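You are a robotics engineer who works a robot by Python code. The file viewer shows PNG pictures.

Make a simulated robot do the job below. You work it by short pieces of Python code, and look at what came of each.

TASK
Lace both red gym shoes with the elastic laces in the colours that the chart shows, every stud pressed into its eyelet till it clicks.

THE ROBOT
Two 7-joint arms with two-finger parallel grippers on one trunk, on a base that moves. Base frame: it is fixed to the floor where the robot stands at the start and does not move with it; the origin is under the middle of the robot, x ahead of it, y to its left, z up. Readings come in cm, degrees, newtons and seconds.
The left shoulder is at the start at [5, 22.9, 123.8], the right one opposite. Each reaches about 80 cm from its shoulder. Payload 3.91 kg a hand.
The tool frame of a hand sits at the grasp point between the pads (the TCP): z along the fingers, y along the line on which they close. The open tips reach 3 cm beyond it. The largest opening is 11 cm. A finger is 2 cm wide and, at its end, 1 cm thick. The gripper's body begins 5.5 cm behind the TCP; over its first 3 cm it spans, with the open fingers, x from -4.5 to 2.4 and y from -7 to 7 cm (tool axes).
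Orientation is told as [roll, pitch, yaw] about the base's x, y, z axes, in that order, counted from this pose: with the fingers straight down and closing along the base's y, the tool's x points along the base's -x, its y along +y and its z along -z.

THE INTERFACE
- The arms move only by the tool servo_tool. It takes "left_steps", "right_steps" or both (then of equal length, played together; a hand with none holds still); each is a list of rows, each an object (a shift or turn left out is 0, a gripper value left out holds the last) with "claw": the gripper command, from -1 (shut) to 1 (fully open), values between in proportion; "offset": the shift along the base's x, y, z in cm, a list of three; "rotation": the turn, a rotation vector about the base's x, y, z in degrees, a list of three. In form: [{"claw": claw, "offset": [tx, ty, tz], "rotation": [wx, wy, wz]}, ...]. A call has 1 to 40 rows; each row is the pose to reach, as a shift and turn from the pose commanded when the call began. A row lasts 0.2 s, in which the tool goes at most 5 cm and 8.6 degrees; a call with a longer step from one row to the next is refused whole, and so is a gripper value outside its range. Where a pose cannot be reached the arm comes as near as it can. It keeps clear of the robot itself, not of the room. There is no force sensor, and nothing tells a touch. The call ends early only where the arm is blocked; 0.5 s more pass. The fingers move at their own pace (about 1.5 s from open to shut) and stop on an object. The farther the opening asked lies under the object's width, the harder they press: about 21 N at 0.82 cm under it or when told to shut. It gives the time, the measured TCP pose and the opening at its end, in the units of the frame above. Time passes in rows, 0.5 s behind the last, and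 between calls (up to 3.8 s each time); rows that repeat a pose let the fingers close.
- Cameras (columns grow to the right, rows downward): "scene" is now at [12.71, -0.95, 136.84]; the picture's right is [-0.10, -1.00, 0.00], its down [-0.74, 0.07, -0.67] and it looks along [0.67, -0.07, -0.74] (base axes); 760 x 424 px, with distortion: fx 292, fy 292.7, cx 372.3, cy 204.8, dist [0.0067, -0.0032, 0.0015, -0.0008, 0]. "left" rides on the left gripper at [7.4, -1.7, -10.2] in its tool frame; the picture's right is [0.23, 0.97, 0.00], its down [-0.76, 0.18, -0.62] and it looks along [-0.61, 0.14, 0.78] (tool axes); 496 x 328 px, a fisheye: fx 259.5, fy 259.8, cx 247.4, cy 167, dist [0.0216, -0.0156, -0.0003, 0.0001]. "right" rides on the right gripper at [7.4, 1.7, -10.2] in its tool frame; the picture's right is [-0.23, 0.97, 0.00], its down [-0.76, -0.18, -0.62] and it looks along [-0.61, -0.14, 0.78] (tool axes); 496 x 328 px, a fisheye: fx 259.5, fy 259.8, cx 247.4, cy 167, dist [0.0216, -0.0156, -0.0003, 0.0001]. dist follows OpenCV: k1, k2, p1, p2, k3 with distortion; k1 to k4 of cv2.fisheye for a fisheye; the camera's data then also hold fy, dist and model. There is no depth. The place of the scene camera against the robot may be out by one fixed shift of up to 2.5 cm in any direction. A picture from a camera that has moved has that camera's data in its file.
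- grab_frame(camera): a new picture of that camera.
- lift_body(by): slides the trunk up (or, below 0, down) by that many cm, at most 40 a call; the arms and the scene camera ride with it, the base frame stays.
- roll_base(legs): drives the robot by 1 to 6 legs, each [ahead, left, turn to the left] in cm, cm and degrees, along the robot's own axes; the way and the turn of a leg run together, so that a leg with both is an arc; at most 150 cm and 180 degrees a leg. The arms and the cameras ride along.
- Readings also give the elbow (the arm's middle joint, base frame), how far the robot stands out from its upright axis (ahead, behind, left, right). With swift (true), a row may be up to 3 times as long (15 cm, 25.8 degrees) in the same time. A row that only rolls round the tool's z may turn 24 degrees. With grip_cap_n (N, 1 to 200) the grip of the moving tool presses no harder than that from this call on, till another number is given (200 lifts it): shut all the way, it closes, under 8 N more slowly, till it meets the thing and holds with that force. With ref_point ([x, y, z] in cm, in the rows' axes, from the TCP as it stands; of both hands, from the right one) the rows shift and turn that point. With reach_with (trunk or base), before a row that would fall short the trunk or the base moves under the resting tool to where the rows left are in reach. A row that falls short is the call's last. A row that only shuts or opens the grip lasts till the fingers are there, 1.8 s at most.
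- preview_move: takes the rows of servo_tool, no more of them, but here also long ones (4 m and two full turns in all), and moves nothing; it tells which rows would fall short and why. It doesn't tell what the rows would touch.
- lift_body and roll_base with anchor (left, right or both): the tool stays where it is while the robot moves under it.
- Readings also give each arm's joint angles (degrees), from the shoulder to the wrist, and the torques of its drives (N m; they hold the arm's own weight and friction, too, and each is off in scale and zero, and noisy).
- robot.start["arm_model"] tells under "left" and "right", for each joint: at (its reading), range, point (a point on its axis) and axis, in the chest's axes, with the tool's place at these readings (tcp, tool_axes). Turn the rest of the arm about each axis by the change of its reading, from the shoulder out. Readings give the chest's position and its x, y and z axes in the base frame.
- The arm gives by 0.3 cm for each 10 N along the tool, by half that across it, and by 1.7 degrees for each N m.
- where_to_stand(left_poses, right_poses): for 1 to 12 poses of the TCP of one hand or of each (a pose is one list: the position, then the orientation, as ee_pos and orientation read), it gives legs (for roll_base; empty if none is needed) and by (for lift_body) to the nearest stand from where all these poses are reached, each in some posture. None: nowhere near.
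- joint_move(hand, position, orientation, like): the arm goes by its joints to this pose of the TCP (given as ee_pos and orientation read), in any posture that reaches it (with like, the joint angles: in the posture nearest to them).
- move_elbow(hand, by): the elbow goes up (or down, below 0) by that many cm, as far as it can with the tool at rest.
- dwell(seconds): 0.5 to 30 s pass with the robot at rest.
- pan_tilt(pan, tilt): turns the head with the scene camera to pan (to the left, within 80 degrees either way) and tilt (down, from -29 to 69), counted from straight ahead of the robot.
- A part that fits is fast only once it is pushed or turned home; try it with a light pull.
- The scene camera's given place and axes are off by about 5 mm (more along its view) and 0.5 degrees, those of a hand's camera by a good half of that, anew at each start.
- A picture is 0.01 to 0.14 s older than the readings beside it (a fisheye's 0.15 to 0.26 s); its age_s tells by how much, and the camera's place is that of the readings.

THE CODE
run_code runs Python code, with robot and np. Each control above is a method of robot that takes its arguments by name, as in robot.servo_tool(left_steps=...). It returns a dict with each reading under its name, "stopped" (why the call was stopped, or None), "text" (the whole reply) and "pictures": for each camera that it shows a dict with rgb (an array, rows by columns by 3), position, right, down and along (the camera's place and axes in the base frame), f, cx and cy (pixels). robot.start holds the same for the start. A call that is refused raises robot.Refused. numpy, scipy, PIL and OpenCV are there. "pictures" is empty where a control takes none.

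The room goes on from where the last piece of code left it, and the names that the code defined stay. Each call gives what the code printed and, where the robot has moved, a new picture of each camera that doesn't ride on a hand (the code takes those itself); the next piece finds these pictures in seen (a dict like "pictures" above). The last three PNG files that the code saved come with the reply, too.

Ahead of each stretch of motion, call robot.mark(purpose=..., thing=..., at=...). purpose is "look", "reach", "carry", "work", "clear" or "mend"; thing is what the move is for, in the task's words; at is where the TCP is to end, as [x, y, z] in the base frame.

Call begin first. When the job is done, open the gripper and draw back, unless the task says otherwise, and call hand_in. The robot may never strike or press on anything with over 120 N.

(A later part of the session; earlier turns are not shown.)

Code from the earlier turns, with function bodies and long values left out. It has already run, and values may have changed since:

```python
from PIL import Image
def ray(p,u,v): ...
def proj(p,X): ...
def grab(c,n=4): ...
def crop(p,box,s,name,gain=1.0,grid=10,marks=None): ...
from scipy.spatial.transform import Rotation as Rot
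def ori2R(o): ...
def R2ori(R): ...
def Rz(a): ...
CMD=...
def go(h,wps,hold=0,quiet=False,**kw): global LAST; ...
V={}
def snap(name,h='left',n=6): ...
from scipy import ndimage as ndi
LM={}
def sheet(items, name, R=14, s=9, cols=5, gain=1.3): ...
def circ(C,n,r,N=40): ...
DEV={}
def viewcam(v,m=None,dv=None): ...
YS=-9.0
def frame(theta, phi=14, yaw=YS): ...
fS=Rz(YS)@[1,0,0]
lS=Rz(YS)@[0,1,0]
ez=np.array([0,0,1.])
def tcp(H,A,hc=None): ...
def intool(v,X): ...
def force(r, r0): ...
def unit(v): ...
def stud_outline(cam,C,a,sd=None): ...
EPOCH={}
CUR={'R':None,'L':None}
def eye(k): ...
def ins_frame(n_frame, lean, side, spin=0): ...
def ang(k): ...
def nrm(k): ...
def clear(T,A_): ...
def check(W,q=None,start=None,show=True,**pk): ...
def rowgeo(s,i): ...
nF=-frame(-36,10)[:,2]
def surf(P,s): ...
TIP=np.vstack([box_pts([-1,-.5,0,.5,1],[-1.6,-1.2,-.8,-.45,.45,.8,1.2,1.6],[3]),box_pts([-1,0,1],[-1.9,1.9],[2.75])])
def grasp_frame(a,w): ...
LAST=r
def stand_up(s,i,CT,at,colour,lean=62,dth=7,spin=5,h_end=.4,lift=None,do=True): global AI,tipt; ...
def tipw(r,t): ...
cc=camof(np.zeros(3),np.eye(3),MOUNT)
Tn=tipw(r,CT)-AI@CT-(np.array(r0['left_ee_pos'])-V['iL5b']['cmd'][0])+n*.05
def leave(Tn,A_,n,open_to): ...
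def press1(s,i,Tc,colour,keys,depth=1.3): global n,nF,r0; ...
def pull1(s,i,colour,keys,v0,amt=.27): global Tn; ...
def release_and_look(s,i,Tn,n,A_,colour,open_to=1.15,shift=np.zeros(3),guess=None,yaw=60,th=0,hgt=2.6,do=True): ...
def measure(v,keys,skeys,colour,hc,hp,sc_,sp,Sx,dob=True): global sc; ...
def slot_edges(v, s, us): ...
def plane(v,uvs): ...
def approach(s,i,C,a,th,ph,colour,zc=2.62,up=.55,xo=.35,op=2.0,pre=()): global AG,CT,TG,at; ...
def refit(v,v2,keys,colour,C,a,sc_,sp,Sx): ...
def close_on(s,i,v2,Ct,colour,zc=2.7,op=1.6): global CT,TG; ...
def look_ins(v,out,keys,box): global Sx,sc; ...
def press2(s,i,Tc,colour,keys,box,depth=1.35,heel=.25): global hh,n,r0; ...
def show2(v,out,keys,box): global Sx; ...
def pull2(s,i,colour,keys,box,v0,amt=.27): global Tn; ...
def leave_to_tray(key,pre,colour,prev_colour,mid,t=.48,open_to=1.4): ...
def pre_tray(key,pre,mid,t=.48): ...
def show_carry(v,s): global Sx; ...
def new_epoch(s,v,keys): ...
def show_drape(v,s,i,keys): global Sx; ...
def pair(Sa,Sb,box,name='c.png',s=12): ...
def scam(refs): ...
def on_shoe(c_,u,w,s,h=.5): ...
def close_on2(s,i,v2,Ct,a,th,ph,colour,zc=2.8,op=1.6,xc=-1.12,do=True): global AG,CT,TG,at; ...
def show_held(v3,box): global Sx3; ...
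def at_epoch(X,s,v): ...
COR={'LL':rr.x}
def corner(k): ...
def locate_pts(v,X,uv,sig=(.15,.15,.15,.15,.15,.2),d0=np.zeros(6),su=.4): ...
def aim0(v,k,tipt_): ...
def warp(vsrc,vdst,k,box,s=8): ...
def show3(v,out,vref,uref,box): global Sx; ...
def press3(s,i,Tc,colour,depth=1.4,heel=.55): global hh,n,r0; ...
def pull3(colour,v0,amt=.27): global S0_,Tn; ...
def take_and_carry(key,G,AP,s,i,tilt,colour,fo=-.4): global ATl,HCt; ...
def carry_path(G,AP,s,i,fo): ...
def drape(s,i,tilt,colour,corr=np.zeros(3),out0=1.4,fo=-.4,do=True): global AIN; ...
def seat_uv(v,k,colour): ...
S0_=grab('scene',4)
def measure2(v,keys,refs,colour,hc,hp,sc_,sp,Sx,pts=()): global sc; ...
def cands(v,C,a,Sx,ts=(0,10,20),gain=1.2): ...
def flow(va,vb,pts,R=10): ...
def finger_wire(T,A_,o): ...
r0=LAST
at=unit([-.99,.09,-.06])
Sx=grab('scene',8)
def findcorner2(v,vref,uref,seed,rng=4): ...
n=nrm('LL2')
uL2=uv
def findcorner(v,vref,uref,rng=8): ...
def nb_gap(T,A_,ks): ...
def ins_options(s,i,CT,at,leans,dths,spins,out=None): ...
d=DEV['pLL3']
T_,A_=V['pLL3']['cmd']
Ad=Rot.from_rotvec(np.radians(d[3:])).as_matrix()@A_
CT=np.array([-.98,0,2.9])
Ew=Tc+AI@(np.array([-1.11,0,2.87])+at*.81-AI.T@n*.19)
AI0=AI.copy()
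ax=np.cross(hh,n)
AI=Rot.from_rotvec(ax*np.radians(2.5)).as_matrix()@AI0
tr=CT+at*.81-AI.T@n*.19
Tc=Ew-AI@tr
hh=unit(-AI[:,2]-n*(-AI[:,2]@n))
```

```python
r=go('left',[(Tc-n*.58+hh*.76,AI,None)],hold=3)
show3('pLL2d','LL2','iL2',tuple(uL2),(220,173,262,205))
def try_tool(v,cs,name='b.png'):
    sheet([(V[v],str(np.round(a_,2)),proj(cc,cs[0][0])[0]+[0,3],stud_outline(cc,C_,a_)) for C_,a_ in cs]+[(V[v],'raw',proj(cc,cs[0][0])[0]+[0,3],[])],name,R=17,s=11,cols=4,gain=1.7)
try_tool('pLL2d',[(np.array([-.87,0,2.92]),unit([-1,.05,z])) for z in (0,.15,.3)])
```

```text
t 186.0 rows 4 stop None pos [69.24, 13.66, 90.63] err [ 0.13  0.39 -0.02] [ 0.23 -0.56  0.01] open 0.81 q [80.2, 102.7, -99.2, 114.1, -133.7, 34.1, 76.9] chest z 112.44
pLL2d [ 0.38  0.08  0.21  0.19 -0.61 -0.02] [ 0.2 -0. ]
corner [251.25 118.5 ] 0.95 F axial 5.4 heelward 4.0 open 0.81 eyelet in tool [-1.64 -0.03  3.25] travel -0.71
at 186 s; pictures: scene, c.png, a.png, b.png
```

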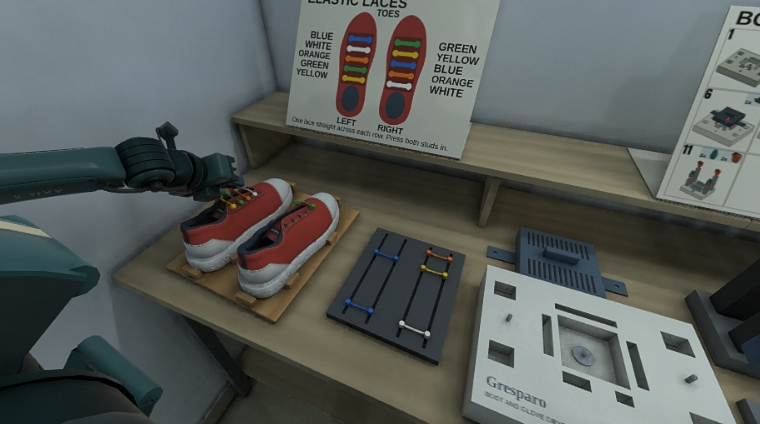

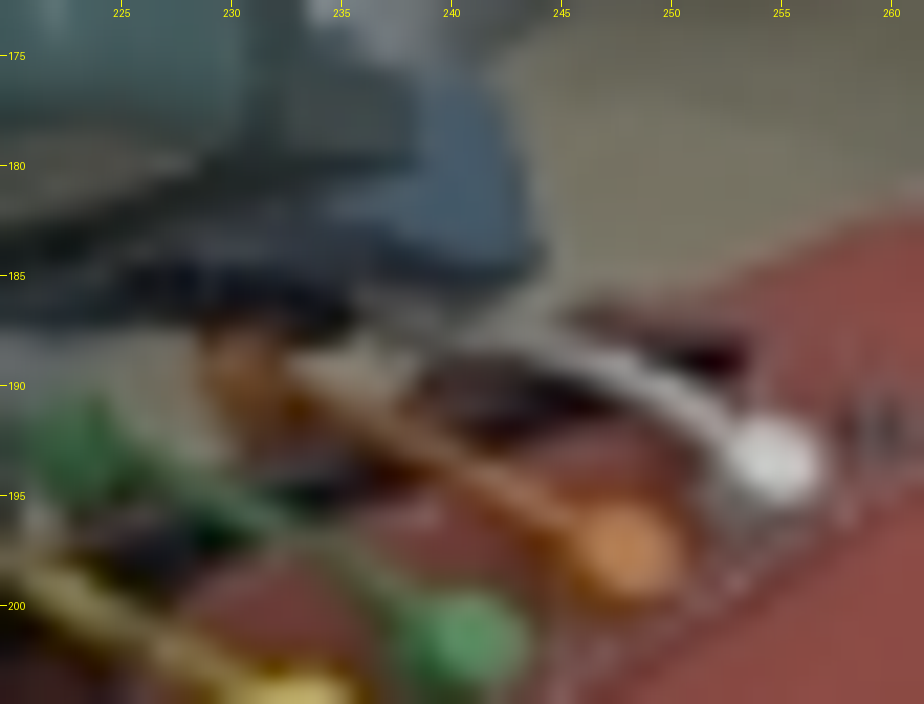

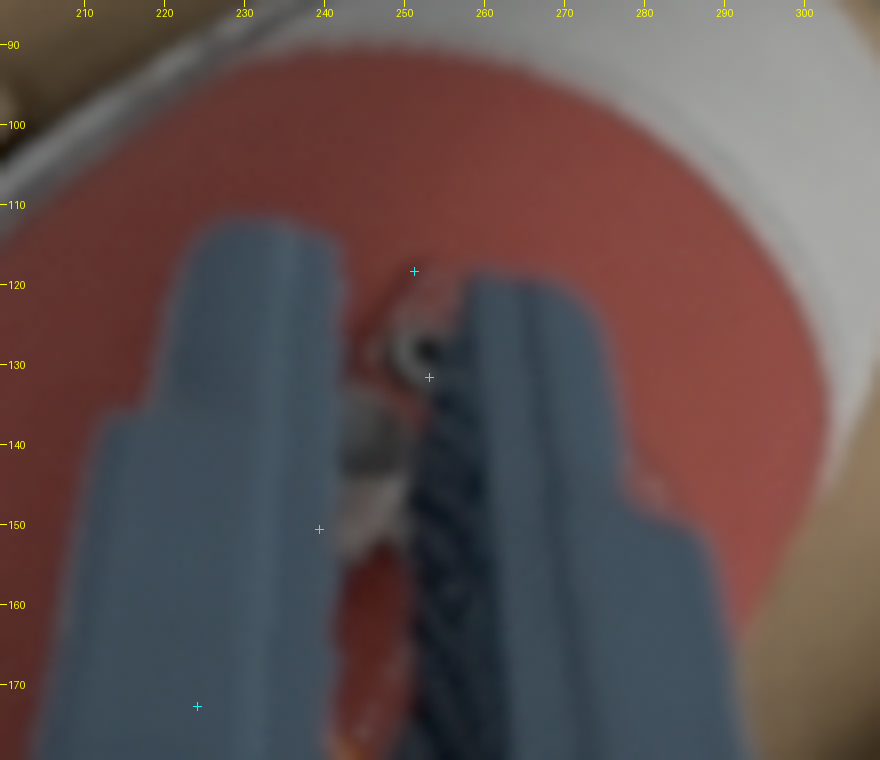

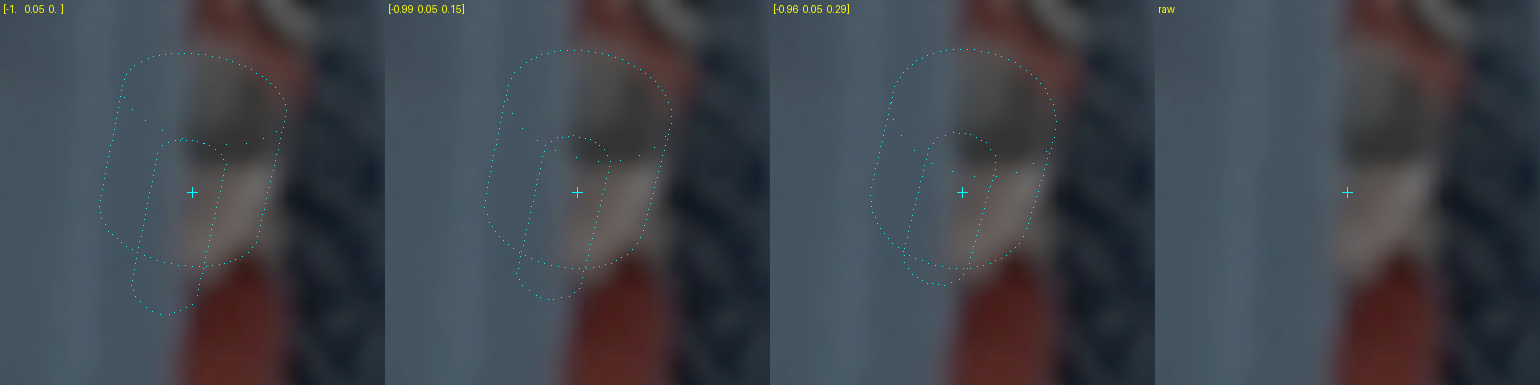

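```python
CT=np.array([-.87,0,2.92]);Hc=CMD['left'][0]+AI@CT-hh*.15
ax=np.cross(hh,n);AI=Rot.from_rotvec(ax*np.radians(5)).as_matrix()@AI;at=AI.T@-n
robot.mark(purpose='work',thing='white lace, second stud',at=(Hc-n*.5-AI@CT).tolist())
r=go('left',[(Hc-AI@CT,AI,None,.4),(Hc-n*.5-AI@CT,AI,None,.07)],hold=3,grip_cap_n=200)
def show4(v,out,keys,box,uvs=None):
    global Sx
    r=LAST;snap(v);EPOCH[v]=dict(CUR)
    e=np.array(r['left_ee_pos'])-CMD['left'][0];ea=np.degrees(Rot.from_matrix(ori2R(r['left_orientation'])@CMD['left'][1].T).as_rotvec());DEV[v]=np.r_[e,ea]
    F=CMD['left'][1]@force(r,r0);print('F axial %.1f heelward %.1f'%(F@-n,F@hh),'open',r['left_opening'],'eyelet in tool by reading',intool(v,eye(out)),'travel',((tipw(LAST,CT)-tipw(r0,CT))@n).round(2))
    cam=viewcam(v);Sx=grab('scene',6);crop(Sx,box,22,'c.png',1.5,grid=5)
    crop(V[v],(200,85,310,180),8,'a.png',1.6,grid=10,marks=list(proj(cam,[eye(out[:2]+'%d'%j) for j in range(1,6)])))
show4('pLL2e','LL2',[],(220,173,262,205))
```

```text
t 187.5 rows 7 stop None pos [69.55, 13.6, 90.74] err [0.26 0.41 0.47] [ 0.2  -0.89  0.05] open 0.79 q [78.7, 101.8, -96.0, 111.3, -121.1, 35.0, 66.2] chest z 112.44
F axial 8.7 heelward 1.6 open 0.79 eyelet in tool by reading [-1.46  0.17  3.24] travel -0.77
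at 188 s; pictures: scene, c.png, a.png
```

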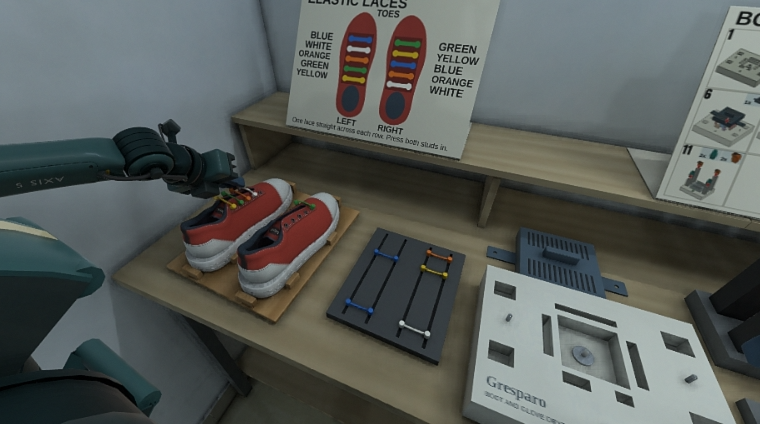

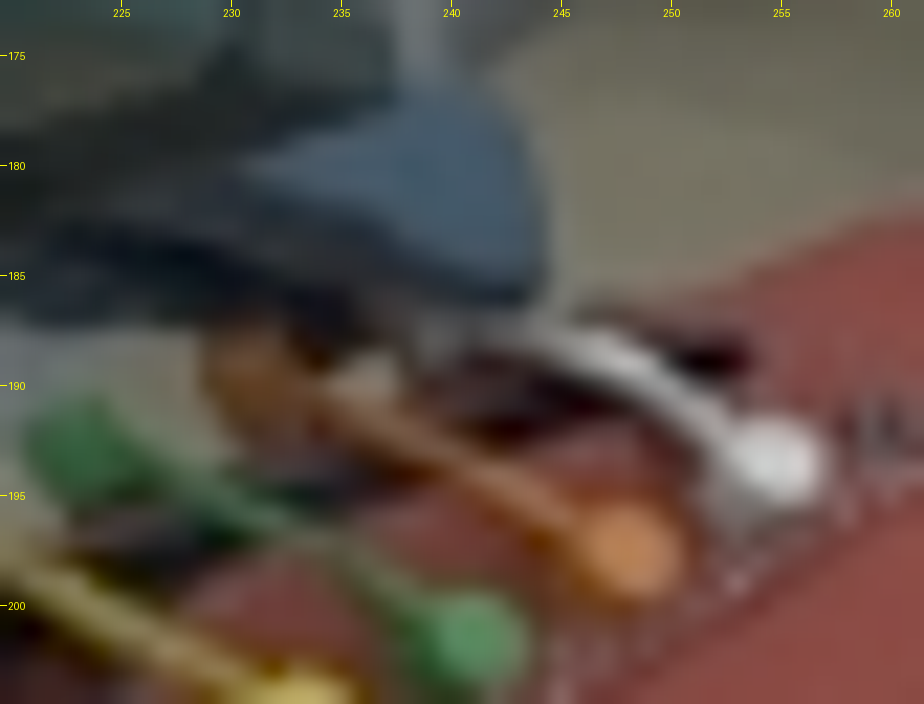

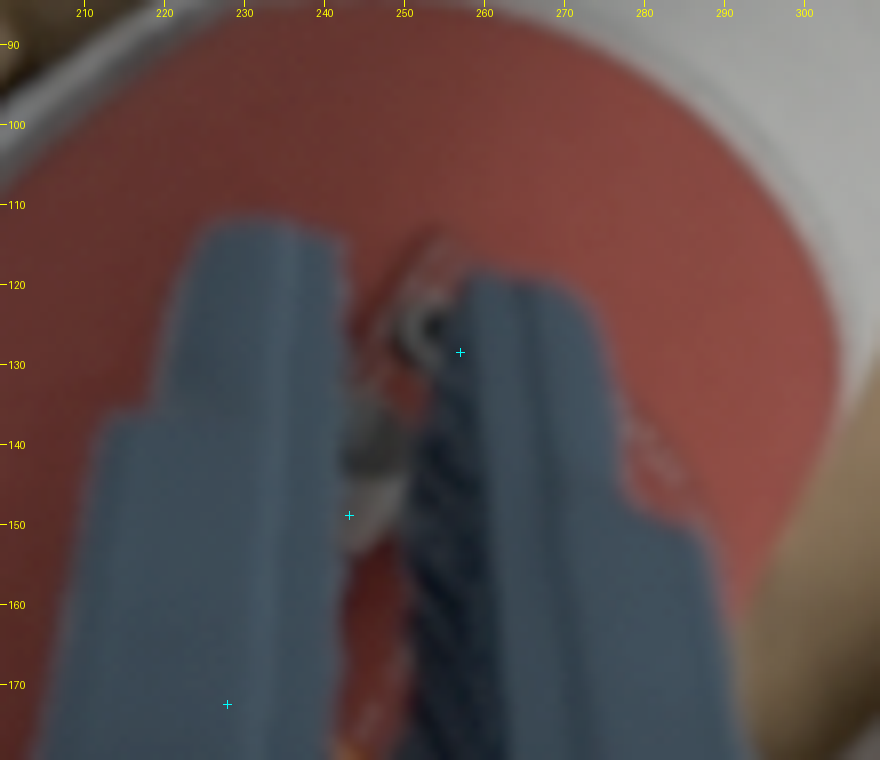

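```python
r=go('left',[(CMD['left'][0]-n*.3,AI,None)],hold=2);show4('pLL2f','LL2',[],(220,173,262,205));S1_=Sx
r=pull3('white','iL2',amt=.3);show4('uLL2','LL2',[],(220,173,262,205));pair(S1_,Sx,(220,173,262,205),s=16)
a_=crop(V['pLL2f'],(215,95,295,175),8,'a.png',1.6);b_=crop(V['uLL2'],(215,95,295,175),8,'a.png',1.6);im=Image.new('RGB',(a_.width*2,a_.height));im.paste(a_,(0,0));im.paste(b_,(a_.width,0));im.save('a.png')
```

```text
t 188.2 rows 3 stop None pos [69.52, 13.58, 90.73] err [0.32 0.54 0.7 ] [ 0.49 -1.42  0.29] open 0.79 q [78.7, 101.9, -96.3, 111.6, -122.6, 34.6, 67.5] chest z 112.59
F axial 13.7 heelward 4.4 open 0.79 eyelet in tool by reading [-1.46  0.17  3.24] travel -0.77
t 189.1 rows 4 stop None pos [69.6, 13.97, 90.96] err [-0.17  0.18 -0.08] [-0.12  0.11 -0.21] open 0.79 q [78.5, 101.7, -94.7, 110.1, -117.2, 35.8, 62.5] chest z 112.61
F axial -5.6 heelward 5.5 open 0.79 eyelet in tool by reading [-1.73  0.42  3.4 ] travel -0.44
at 189 s; pictures: scene, c.png, a.png
```

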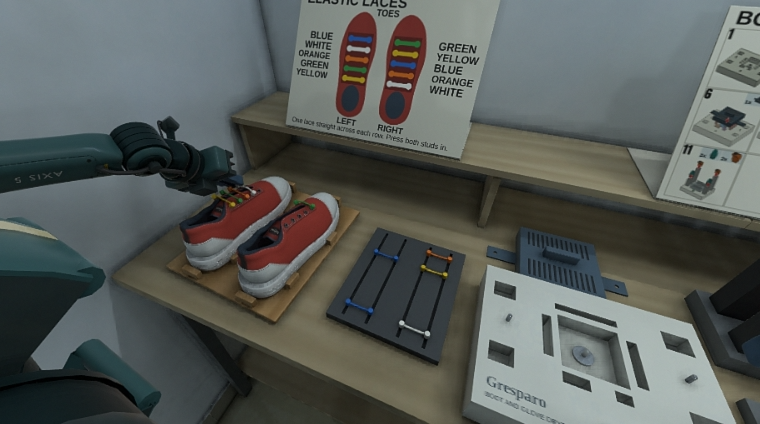

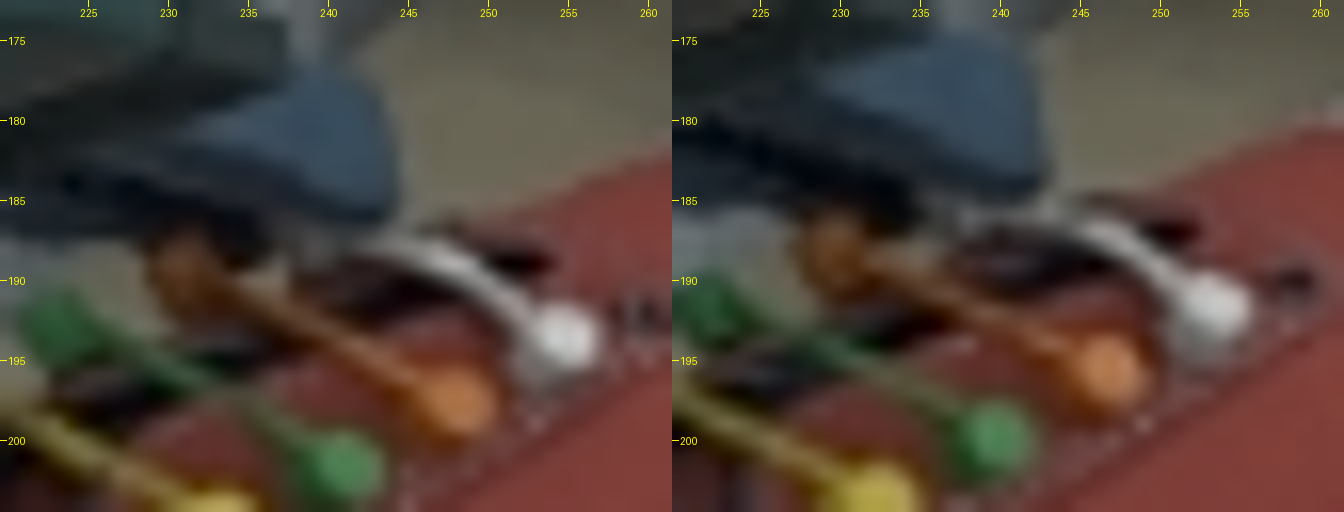

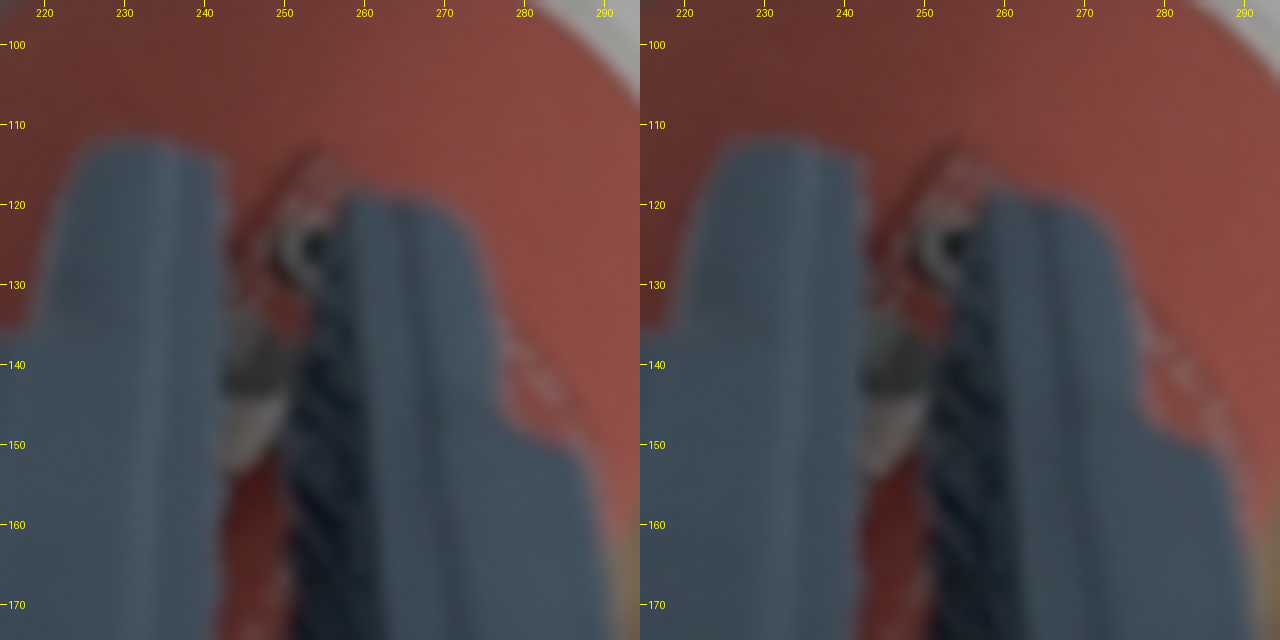

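```python
Tn=Tn+n*.05
print(LM['A5R']);pre_tray('A5R',3,[65,3,97])
G,AP=leave_to_tray('A5R',3,'blue','white',[65,3,97]);print(G)
Sx=grab('scene',6);crop(Sx,(205,175,270,220),15,'c.png',1.2,grid=10)
```

```text
[ 55.5  -21.42  80.31]
21 {'wall': 6.7, 'shoe': 3.6, 'shelf': 20.8, 'box': 9.0, 'elbow': 4.5, 'ikerr': 0.0} [  75.   51.  -91.  124. -105.   82.  -12.]
21 {'wall': 6.7, 'shoe': 3.6, 'shelf': 20.8, 'box': 9.0, 'elbow': 4.5, 'ikerr': 0.0} [  75.   51.  -91.  124. -105.   82.  -12.]
t 195.2 rows 23 stop None pos [55.42, -20.95, 85.15] err [-0.1   0.31  0.16] [0.13 0.18 0.14] open 2.26 q [76.8, 51.3, -92.6, 124.7, -103.4, 81.4, -12.0] chest z 112.66
elbow [51.64, 9.49, 107.87]
hA5R [-0.07  0.2   0.17 -0.03  0.1  -0.11] res 1.3
['A2L', 'A2R', 'A5R', 'B5L'] stud in tool [ 0.09 -0.11  4.86] wanted [0.03 0.   2.48]
[ 55.6  -21.46  82.62]
at 195 s; pictures: scene, a.png, c.png
```

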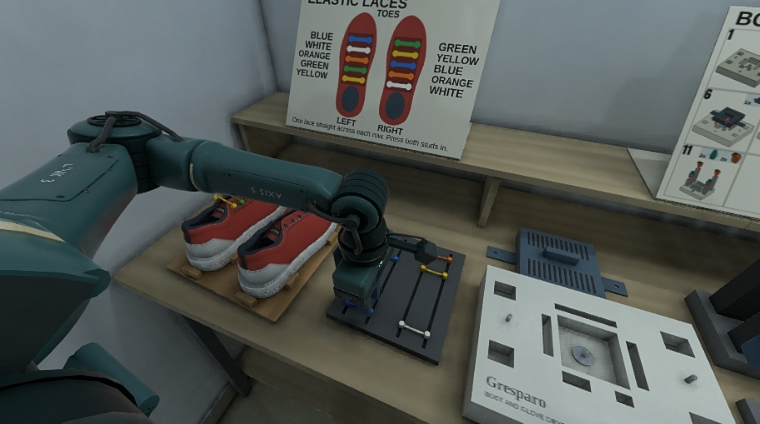

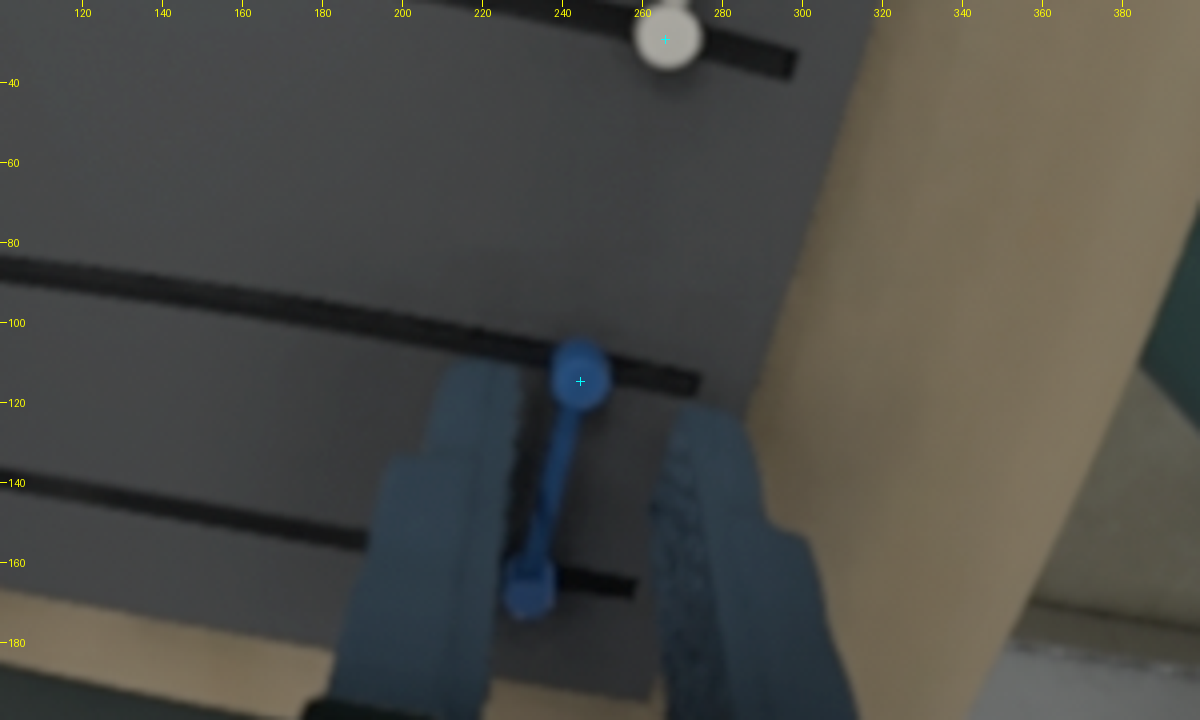

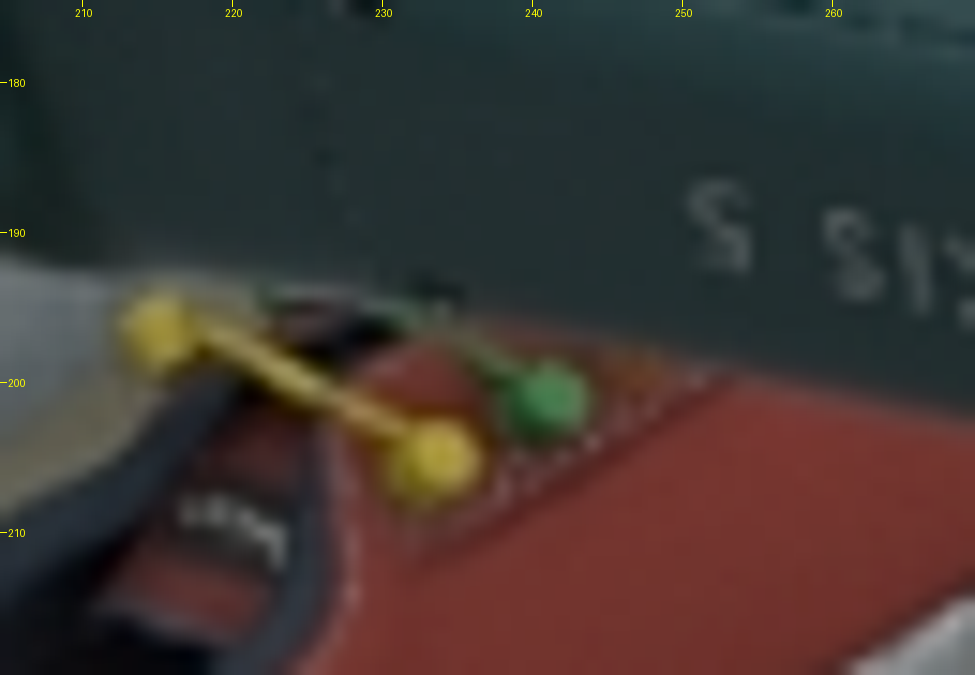

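```python
HCt=np.array([.0,0,2.88]);ATl=AP.T@[0,0,-1.]
W=[(G,AP,0)]+carry_path(G,AP,'L',1,-.5)
q1,e1=check(W)
A_=frame(-34,14);T_=eye('LR1')+nrm('LR1')*.4-A_@(HCt+ATl)
q2,e2=check([(T_,A_,None)],q=q1,start=e1)
A2=frame(15,12,YS)@Rz(-80);T2=np.array([73.6,12.2,87.4])-A2@[-1.13,0,2.8];print(R2ori(A2))
q3,e3=check([(T2+ez*2,A2,2),(T2,A2,2)],q=q2,start=e2)
A3=ins_frame(frame(24,14),64,-1,14);T3=eye('LL1')+nrm('LL1')*.5-A3@[-1.13,0,2.8]
q4,e4=check([(T3,A3,0)],q=q3,start=e3)
```

```text
19 {'wall': 15.4, 'shoe': 9.5, 'shelf': 11.8, 'box': 9.0, 'elbow': 8.2, 'ikerr': 0.0} [  92.   71.  -95.   92. -115.  100.  -95.]
4 {'wall': 17.0, 'shoe': 7.6, 'shelf': 9.6, 'box': 9.0, 'elbow': 9.0, 'ikerr': 0.0} [  86.   57.  -97.   83. -115.  107.  -66.]
[ 16.81  -9.25 161.22]
14 {'wall': 5.4, 'shoe': 8.4, 'shelf': 3.3, 'box': 9.0, 'elbow': 12.3, 'ikerr': 0.0} [ 79.  56. -79.  39. -84. 102. -22.]
9 {'wall': 5.4, 'shoe': 0.7, 'shelf': 6.0, 'box': 9.0, 'elbow': 4.6, 'ikerr': 0.0} [  59.   99.  -82.  105. -112.   23.   53.]
at 195 s; pictures: none, as the robot has not moved
```

```python
v=take_and_carry('A5R',G,AP,'L',1,34,'blue',fo=-.5);show_carry(v,'L')
```

```text
t 196.9 rows 4 stop None pos [55.63, -21.35, 82.6] err [ 0.03  0.11 -0.02] [0.13 0.18 0.14] open 0.78 q [74.0, 50.0, -94.1, 122.4, -106.8, 79.1, -12.4] chest z 112.66
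18 {'wall': 15.4, 'shoe': 9.6, 'shelf': 11.8, 'box': 9.0, 'elbow': 8.2, 'ikerr': 0.0} [  92.   71.  -94.   92. -115.  100.  -95.]
t 201.0 rows 20 stop None pos [71.98, 11.06, 94.93] err [-0.04  0.29  0.03] [-0.09  0.22  0.08] open 0.78 q [93.4, 70.5, -95.5, 91.8, -114.5, 100.3, -95.9] chest z 112.4
elbow [44.86, 16.47, 113.06]
at 201 s; pictures: scene, a.png, c.png
```

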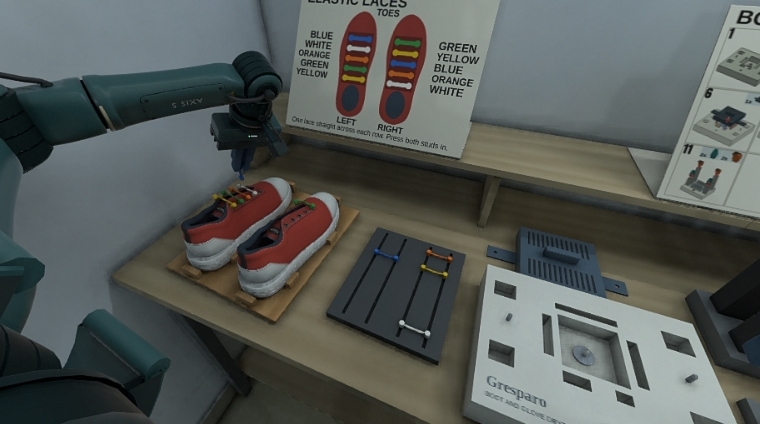

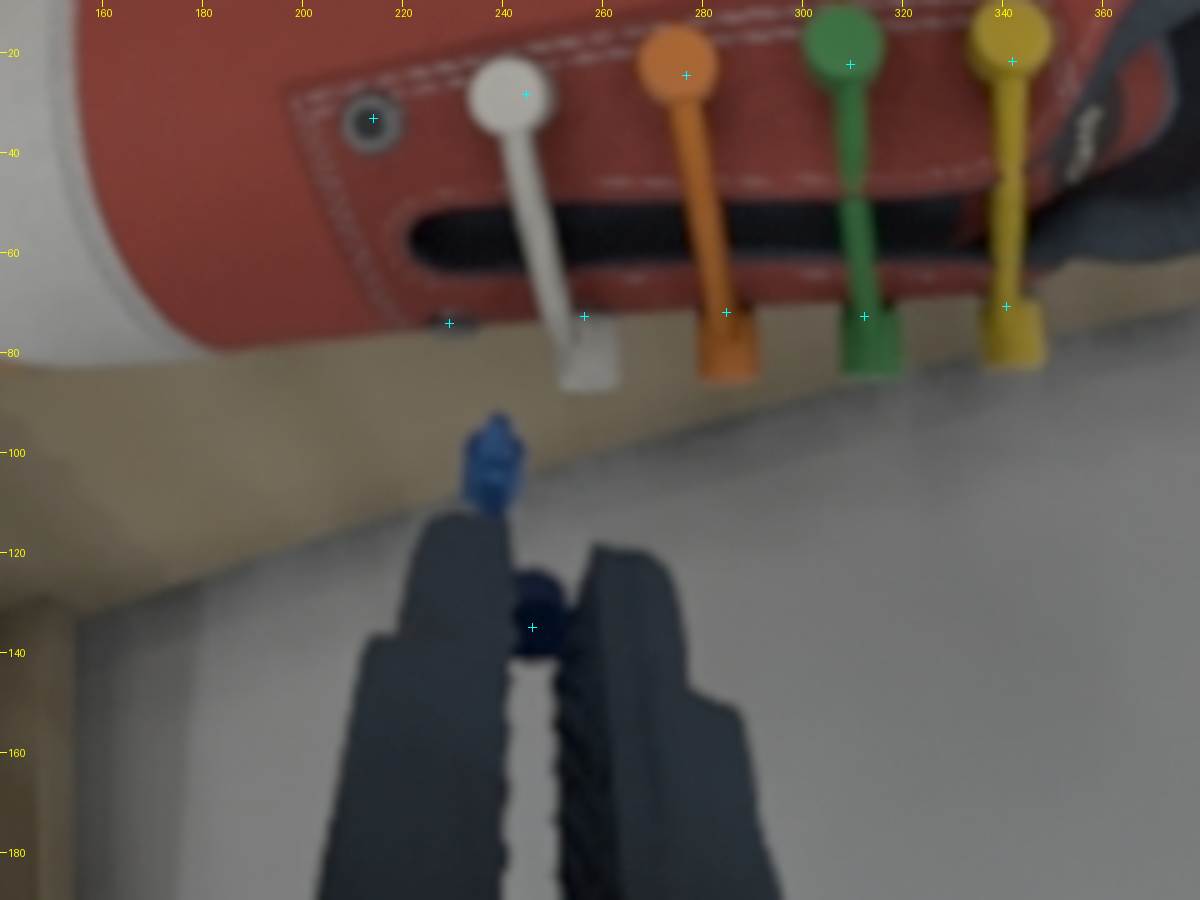

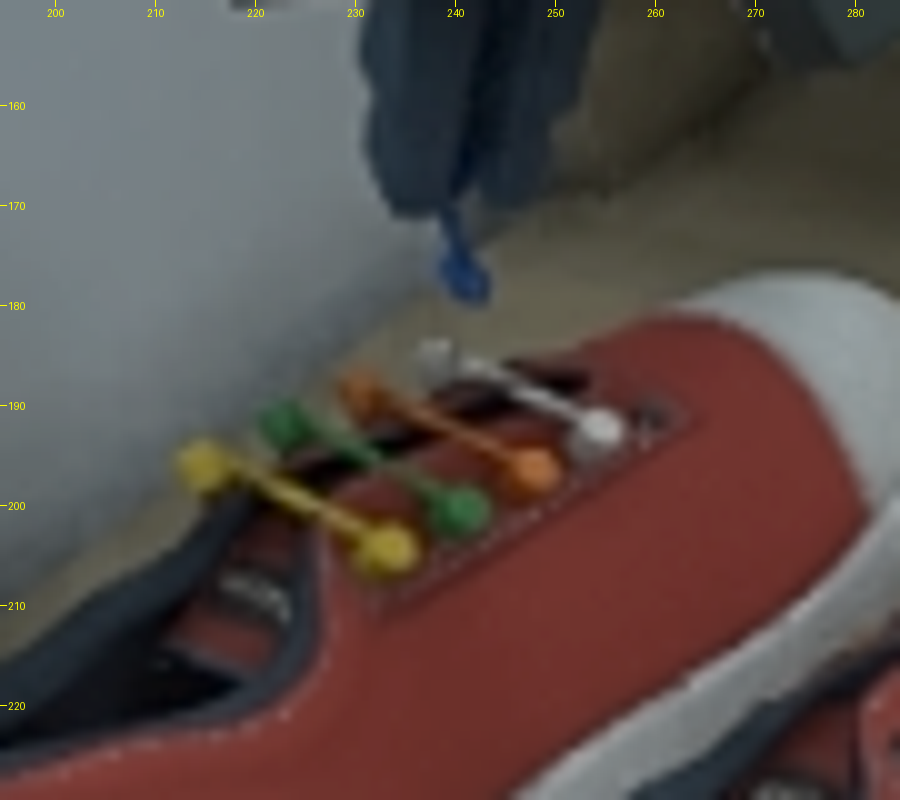

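```python
def drape(s,i,tilt,colour,corr=np.zeros(3),out0=1.4,fo=-.4,do=True,ys=(25,20,10,3)):
    global AIN
    med,out,sg,rid=rowgeo(s,i);th,ph=ang(med);n=nrm(med);E=eye(med)
    AIN=frame(-sg*tilt,ph)
    P_=lambda lat,z,f=0:rid+lS*sg*lat+ez*z+fS*f+corr
    tip=HCt+ATl*1.0
    Tend=E+n*(out0-1.0)-AIN@tip+corr
    W=[]
    for H,t,y in zip([P_(1.6,3.4,fo),P_(.7,2.5,fo),P_(-.7,1.9,fo*.7),P_(-1.9,1.2,.1+fo*.25)],(27,30,34,38),ys):
        A_=frame(-sg*min(t,tilt),ph,YS-sg*y);W.append((tcp(H,A_,HCt),A_,None,.45))
    W+=[(Tend+ez*.45+lS*sg*.1,AIN,None,.3),(Tend,AIN,None)]
    check(W)
    if not do: return
    robot.mark(purpose='carry',thing=colour+' lace',at=Tend.tolist())
    r=go('left',W,hold=2);v='e'+s+str(i);snap(v);EPOCH[v]=dict(CUR);return v
print(HCt)
# seated heads as extra landmarks: centres of their top faces in this view
def top_uv(v,k,rng=5):
    cam=viewcam(v);a_=V[v]['rgb'].astype(float);X=eye(k)+nrm(k)*.87;c0=proj(cam,X)[0]
    ci=proj(cam,circ(X,nrm(k),.33,24));co=proj(cam,circ(X,nrm(k),.53,24))
    def s_(d): return np.mean(np.sqrt(sum((ndi.map_coordinates(a_[...,j],(ci+d).T[::-1],order=1)-ndi.map_coordinates(a_[...,j],(co+d).T[::-1],order=1))**2 for j in range(3)))**.7)
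    b=max((s_(np.array([x,y])),x,y) for x in np.arange(-rng,rng+.1,.5) for y in np.arange(-rng,rng+.1,.5))
    b=max((s_(np.array([x,y])),x,y) for x in b[1]+np.arange(-.5,.51,.1) for y in b[2]+np.arange(-.5,.51,.1));return c0+b[1:],c0
new_epoch('L',v,['LR1','LL1'])
for k in ['LR2','LR3','LR4']: print(k,top_uv(v,k))
v=drape('L',1,34,'blue',fo=-.45,ys=(32,28,15,4))
cam=viewcam(v);COR['LRtmp']=0
crop(V[v],(160,60,380,190),5,'a.png',1.5,grid=20,marks=list(proj(cam,[eye('LR%d'%j) for j in range(1,6)]+[eye('LR%d'%j)+nrm('LR%d'%j)*.87 for j in range(2,6)]))+list(proj(cc,[HCt-ATl*.4])))
Sx=grab('scene',6);crop(Sx,(215,165,285,215),14,'c.png',1.3,grid=10)
for k in ['LR3','LR4','LR5']: print(k,top_uv(v,k))
```

```text
[0.01 0.   2.88]
L10 [ 0.01 -0.11  0.01 -0.11  0.   -0.52] [-0.01  0.02  0.01  0.01  0.   -0.05]
LR2 (array([241.23,  28.68]), array([241.83,  26.88]))
LR3 (array([275.2 ,  22.09]), array([275.4 ,  21.29]))
LR4 (array([308.36,  17.78]), array([309.96,  17.78]))
16 {'wall': 14.8, 'shoe': 5.4, 'shelf': 9.6, 'box': 9.0, 'elbow': 7.6, 'ikerr': 0.0} [  86.   57.  -97.   83. -115.  107.  -67.]
t 204.8 rows 18 stop None pos [72.67, 6.46, 90.2] err [0.07 0.05 0.01] [-0.03  0.42 -0.08] open 0.78 q [85.5, 56.9, -96.0, 82.5, -115.5, 107.4, -67.6] chest z 112.4
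LR3 (array([307.34, 136.93]), array([306.54, 134.33]))
LR4 (array([333.41, 140.9 ]), array([333.41, 138.9 ]))
LR5 (array([357.86, 145.39]), array([357.16, 143.49]))
at 205 s; pictures: scene, a.png, c.png
```

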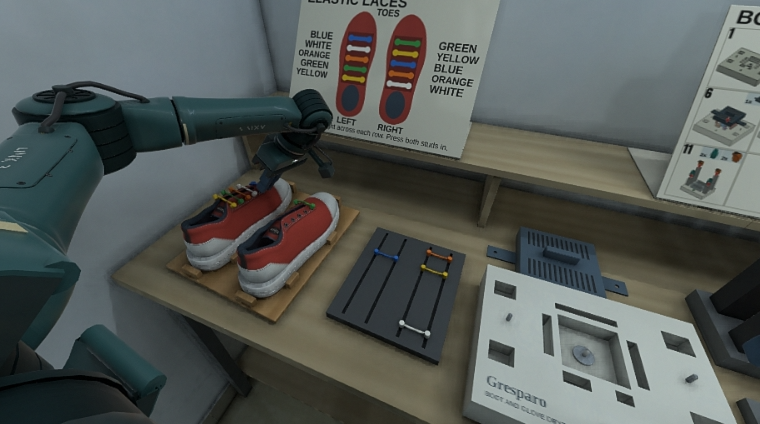

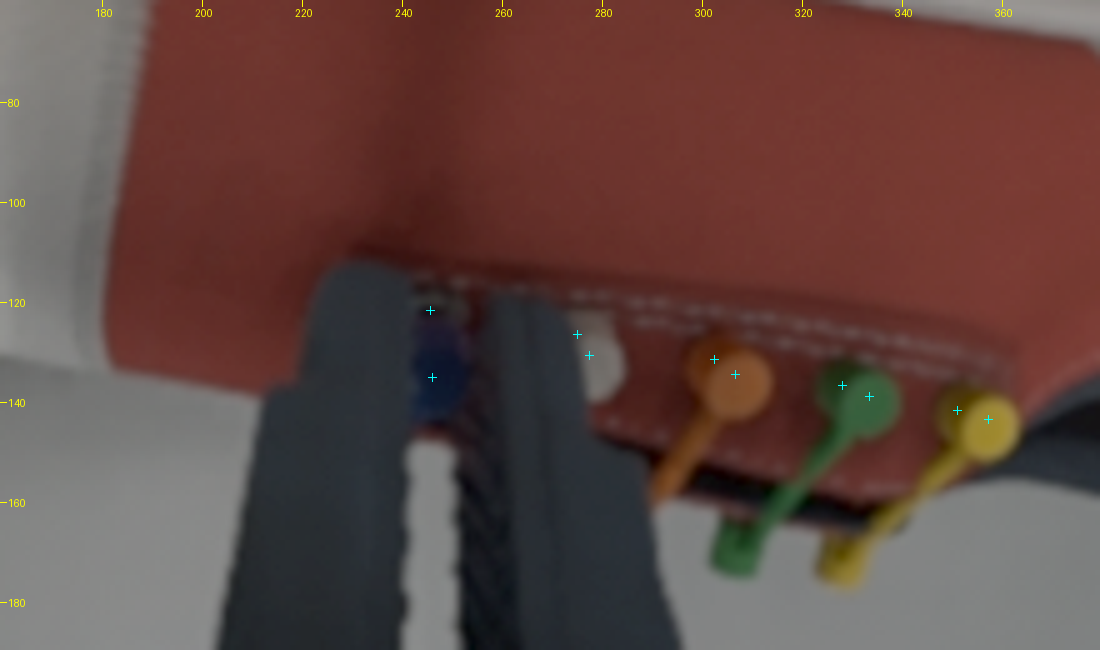

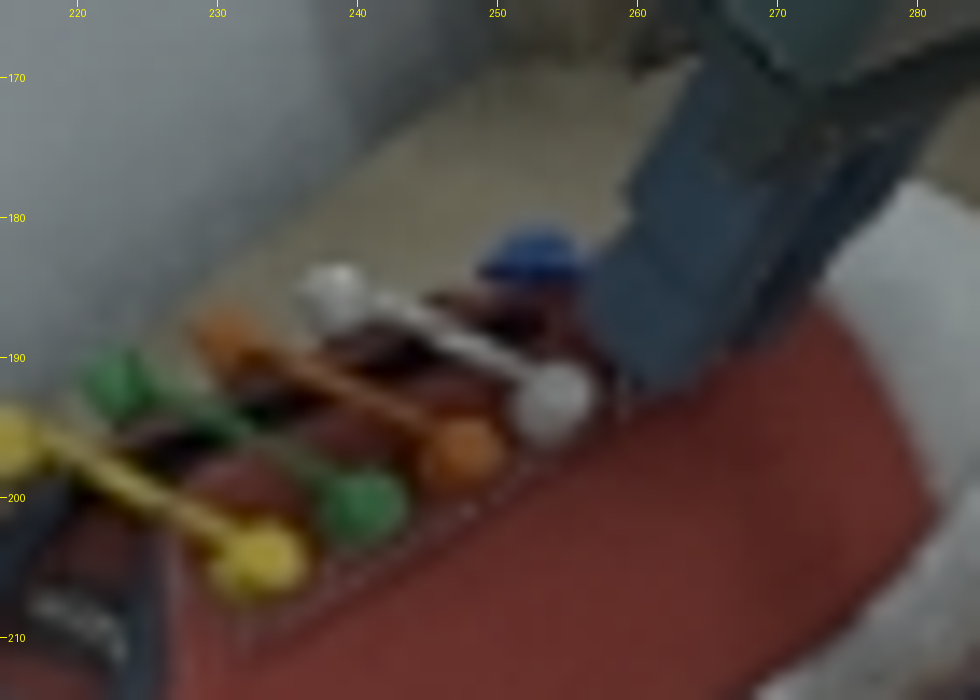

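```python
def top_lm(v,k):
    # place of a seated head's top face, taken from a view whose pose is known
    uv,c0=top_uv(v,k);cam=viewcam(v);X=at_epoch(LM[k],k[0],v)+nrm(k)*.87;o,d=ray(cam,*uv);Y=o+d*((X-o)@nrm(k)/(d@nrm(k)));return Y-X
TOP={k:top_lm('dL1',k) for k in ['LR2','LR3','LR4','LR5']};print(TOP)
def tops(ks): return [eye(k)+nrm(k)*.87+TOP[k] for k in ks]
ks=['LR3','LR4','LR5']
locate_pts(v,tops(ks)+[eye('LR1')],[top_uv(v,k)[0] for k in ks]+[np.array([246.7,123.4])],sig=(.15,.15,.15,.2,.2,.3))
Tc=aim0(v,'LR1',HCt+ATl)
sheet([(V[v],'ring',np.array([246,127.]),[proj(viewcam(v),circ(eye('LR1'),nrm('LR1'),.42,40))]+stud_outline(cc,HCt,ATl)),(V[v],'raw',np.array([246,127.]),[])],'b.png',R=17,s=15,cols=2,gain=2)
```

```text
{'LR2': array([0.07, 0.06, 0.06]), 'LR3': array([0.03, 0.02, 0.03]), 'LR4': array([ 0.08, -0.02, -0.02]), 'LR5': array([ 0.08, -0.03, -0.05])}
eL1 [ 0.04  0.04 -0.16 -0.02 -0.15  0.03] [ 0.2  0.7  0.5 -0.2 -0.7 -0.9 -0.1  0.2]
LR1 eyelet in tool [-0.12  0.08  4.13] tip above 0.26 sideways [-0.05  0.08 -0.  ]
at 205 s; pictures: b.png
```

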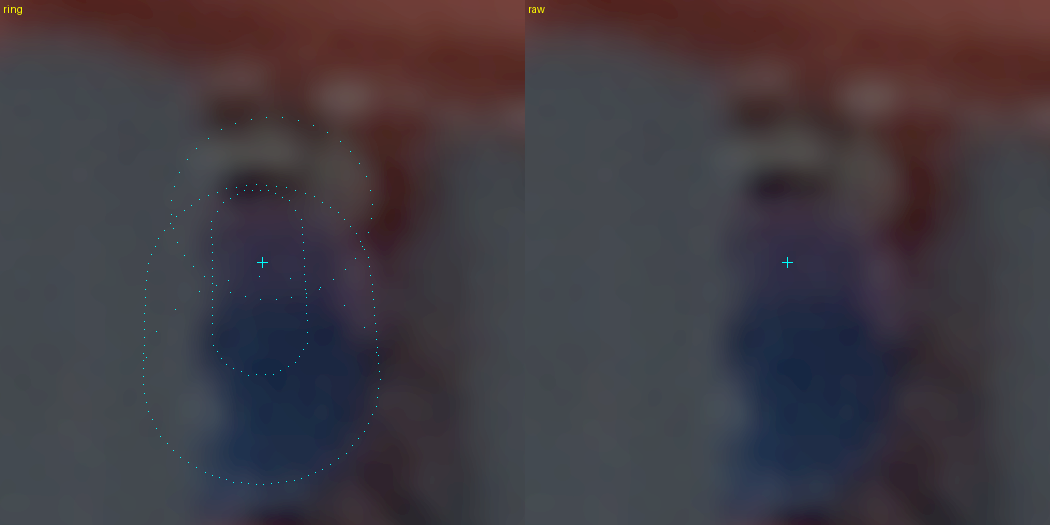

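```python
def report_t(v,med,ks):
    r=LAST;snap(v);EPOCH[v]=dict(CUR)
    e=np.array(r['left_ee_pos'])-CMD['left'][0];DEV[v]=np.r_[e,0,0,0]
    for it in range(2): locate_pts(v,tops(ks),[top_uv(v,k,rng=6 if it==0 else 2)[0] for k in ks],d0=np.r_[e,0,0,0],sig=(.3,.3,.3,.3,.3,.3))
    F=CMD['left'][1]@force(r,r0);cam=viewcam(v)
    print('F axial %.1f'%(F@-n),F,'eyelet in tool',intool(v,eye(med)),'travel',((tipw(r,HCt)-tipw(r0,HCt))@n).round(2),'seated top',proj(cam,eye(med)+n*.87),'held top',proj(cc,HCt-ATl*.4))
    crop(V[v],(200,85,380,185) if med[1]=='R' else (120,70,300,170),6,'a.png',1.6,grid=20,marks=list(proj(cam,[eye(med)]+tops(ks)))+list(proj(cc,[HCt-ATl*.4])))
def press1t(s,i,Tc,colour,ks,depth=1.45):
    global n,r0,nF,S0_
    med,out,sg,rid=rowgeo(s,i);n=nrm(med);th,ph=ang(med);r0=LAST
    nF=-frame(-sg*min(abs(th),45),ph*.85)[:,2]
    robot.mark(purpose='work',thing=colour+' lace, first stud',at=(Tc-nF*depth).tolist())
    r=go('left',[(Tc+n*.15,AIN,None),(Tc-n*.1,AIN,None),(Tc-n*.1-nF*(depth-.1)*.55,AIN,None),(Tc-n*.1-nF*(depth-.1),AIN,None)],hold=2)
    report_t('p'+med,med,ks);S0_=grab('scene',4);return r
def pull1t(s,i,colour,ks,v0,box,amt=.3):
    global Tn,Sx
    med,out,sg,rid=rowgeo(s,i)
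    Tn=np.array(LAST['left_ee_pos'])-(np.array(r0['left_ee_pos'])-V[v0]['cmd'][0])
    robot.mark(purpose='work',thing=colour+' lace, light pull',at=(Tn+n*amt).tolist())
    r=go('left',[(Tn,AIN,None,.3),(Tn+n*amt,AIN,None)],hold=2);report_t('u'+med,med,ks);Sx=grab('scene',6);pair(S0_,Sx,box)
r=press1t('L',1,Tc+AIN@[-.03,0,0],'blue',ks)
```

```text
t 206.4 rows 6 stop None pos [72.53, 7.4, 89.38] err [ 0.1  -0.17  0.43] [-0.12 -0.17  0.14] open 0.75 q [84.5, 58.0, -96.3, 82.4, -116.1, 105.6, -67.7] chest z 112.57
pLR1 [ 0.03 -0.19  0.19 -0.03 -0.32  0.12] [-0.   1.2 -0.2  0.1  0.2 -1.4]
pLR1 [ 0.03 -0.19  0.19 -0.03 -0.32  0.13] [ 0.1  1.2 -0.3  0.   0.3 -1.4]
F axial 10.1 [-1.75  5.35 -8.5 ] eyelet in tool [ 0.08 -0.02  2.85] travel -1.24 seated top [[246.17 137.86]] held top [[245.98 135.  ]]
at 206 s; pictures: scene, a.png
```

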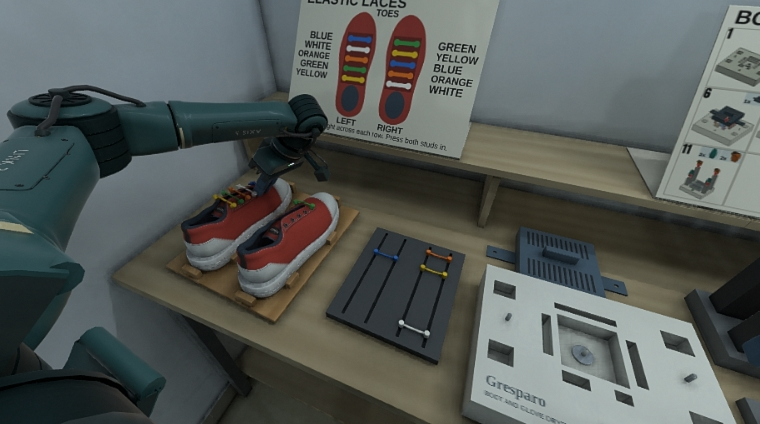

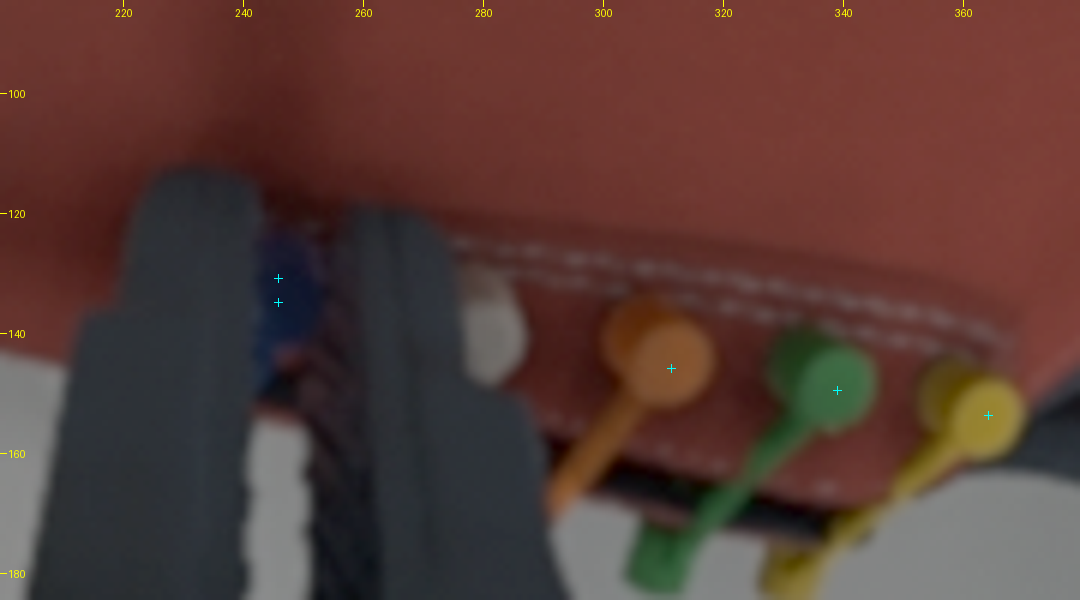

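```python
pull1t('L',1,'blue',ks,'eL1',(220,170,280,215),amt=.4)
```

```text
t 207.3 rows 4 stop None pos [72.56, 7.24, 89.5] err [ 0.06  0.15 -0.18] [-0.23  0.13  0.4 ] open 0.75 q [84.9, 57.7, -96.1, 82.4, -115.8, 106.4, -67.7] chest z 112.39
uLR1 [ 0.01  0.14 -0.44 -0.02 -0.2   0.07] [ 0.1  0.6 -0.2  0.3  0.1 -1. ]
uLR1 [ 0.    0.15 -0.44 -0.03 -0.22  0.08] [ 0.1  0.7 -0.1  0.1  0.1 -1. ]
F axial -3.4 [ 0.5  -0.67  3.89] eyelet in tool [0.04 0.02 3.01] travel -1.04 seated top [[246.67 136.98]] held top [[245.98 135.  ]]
at 207 s; pictures: scene, a.png, c.png
```

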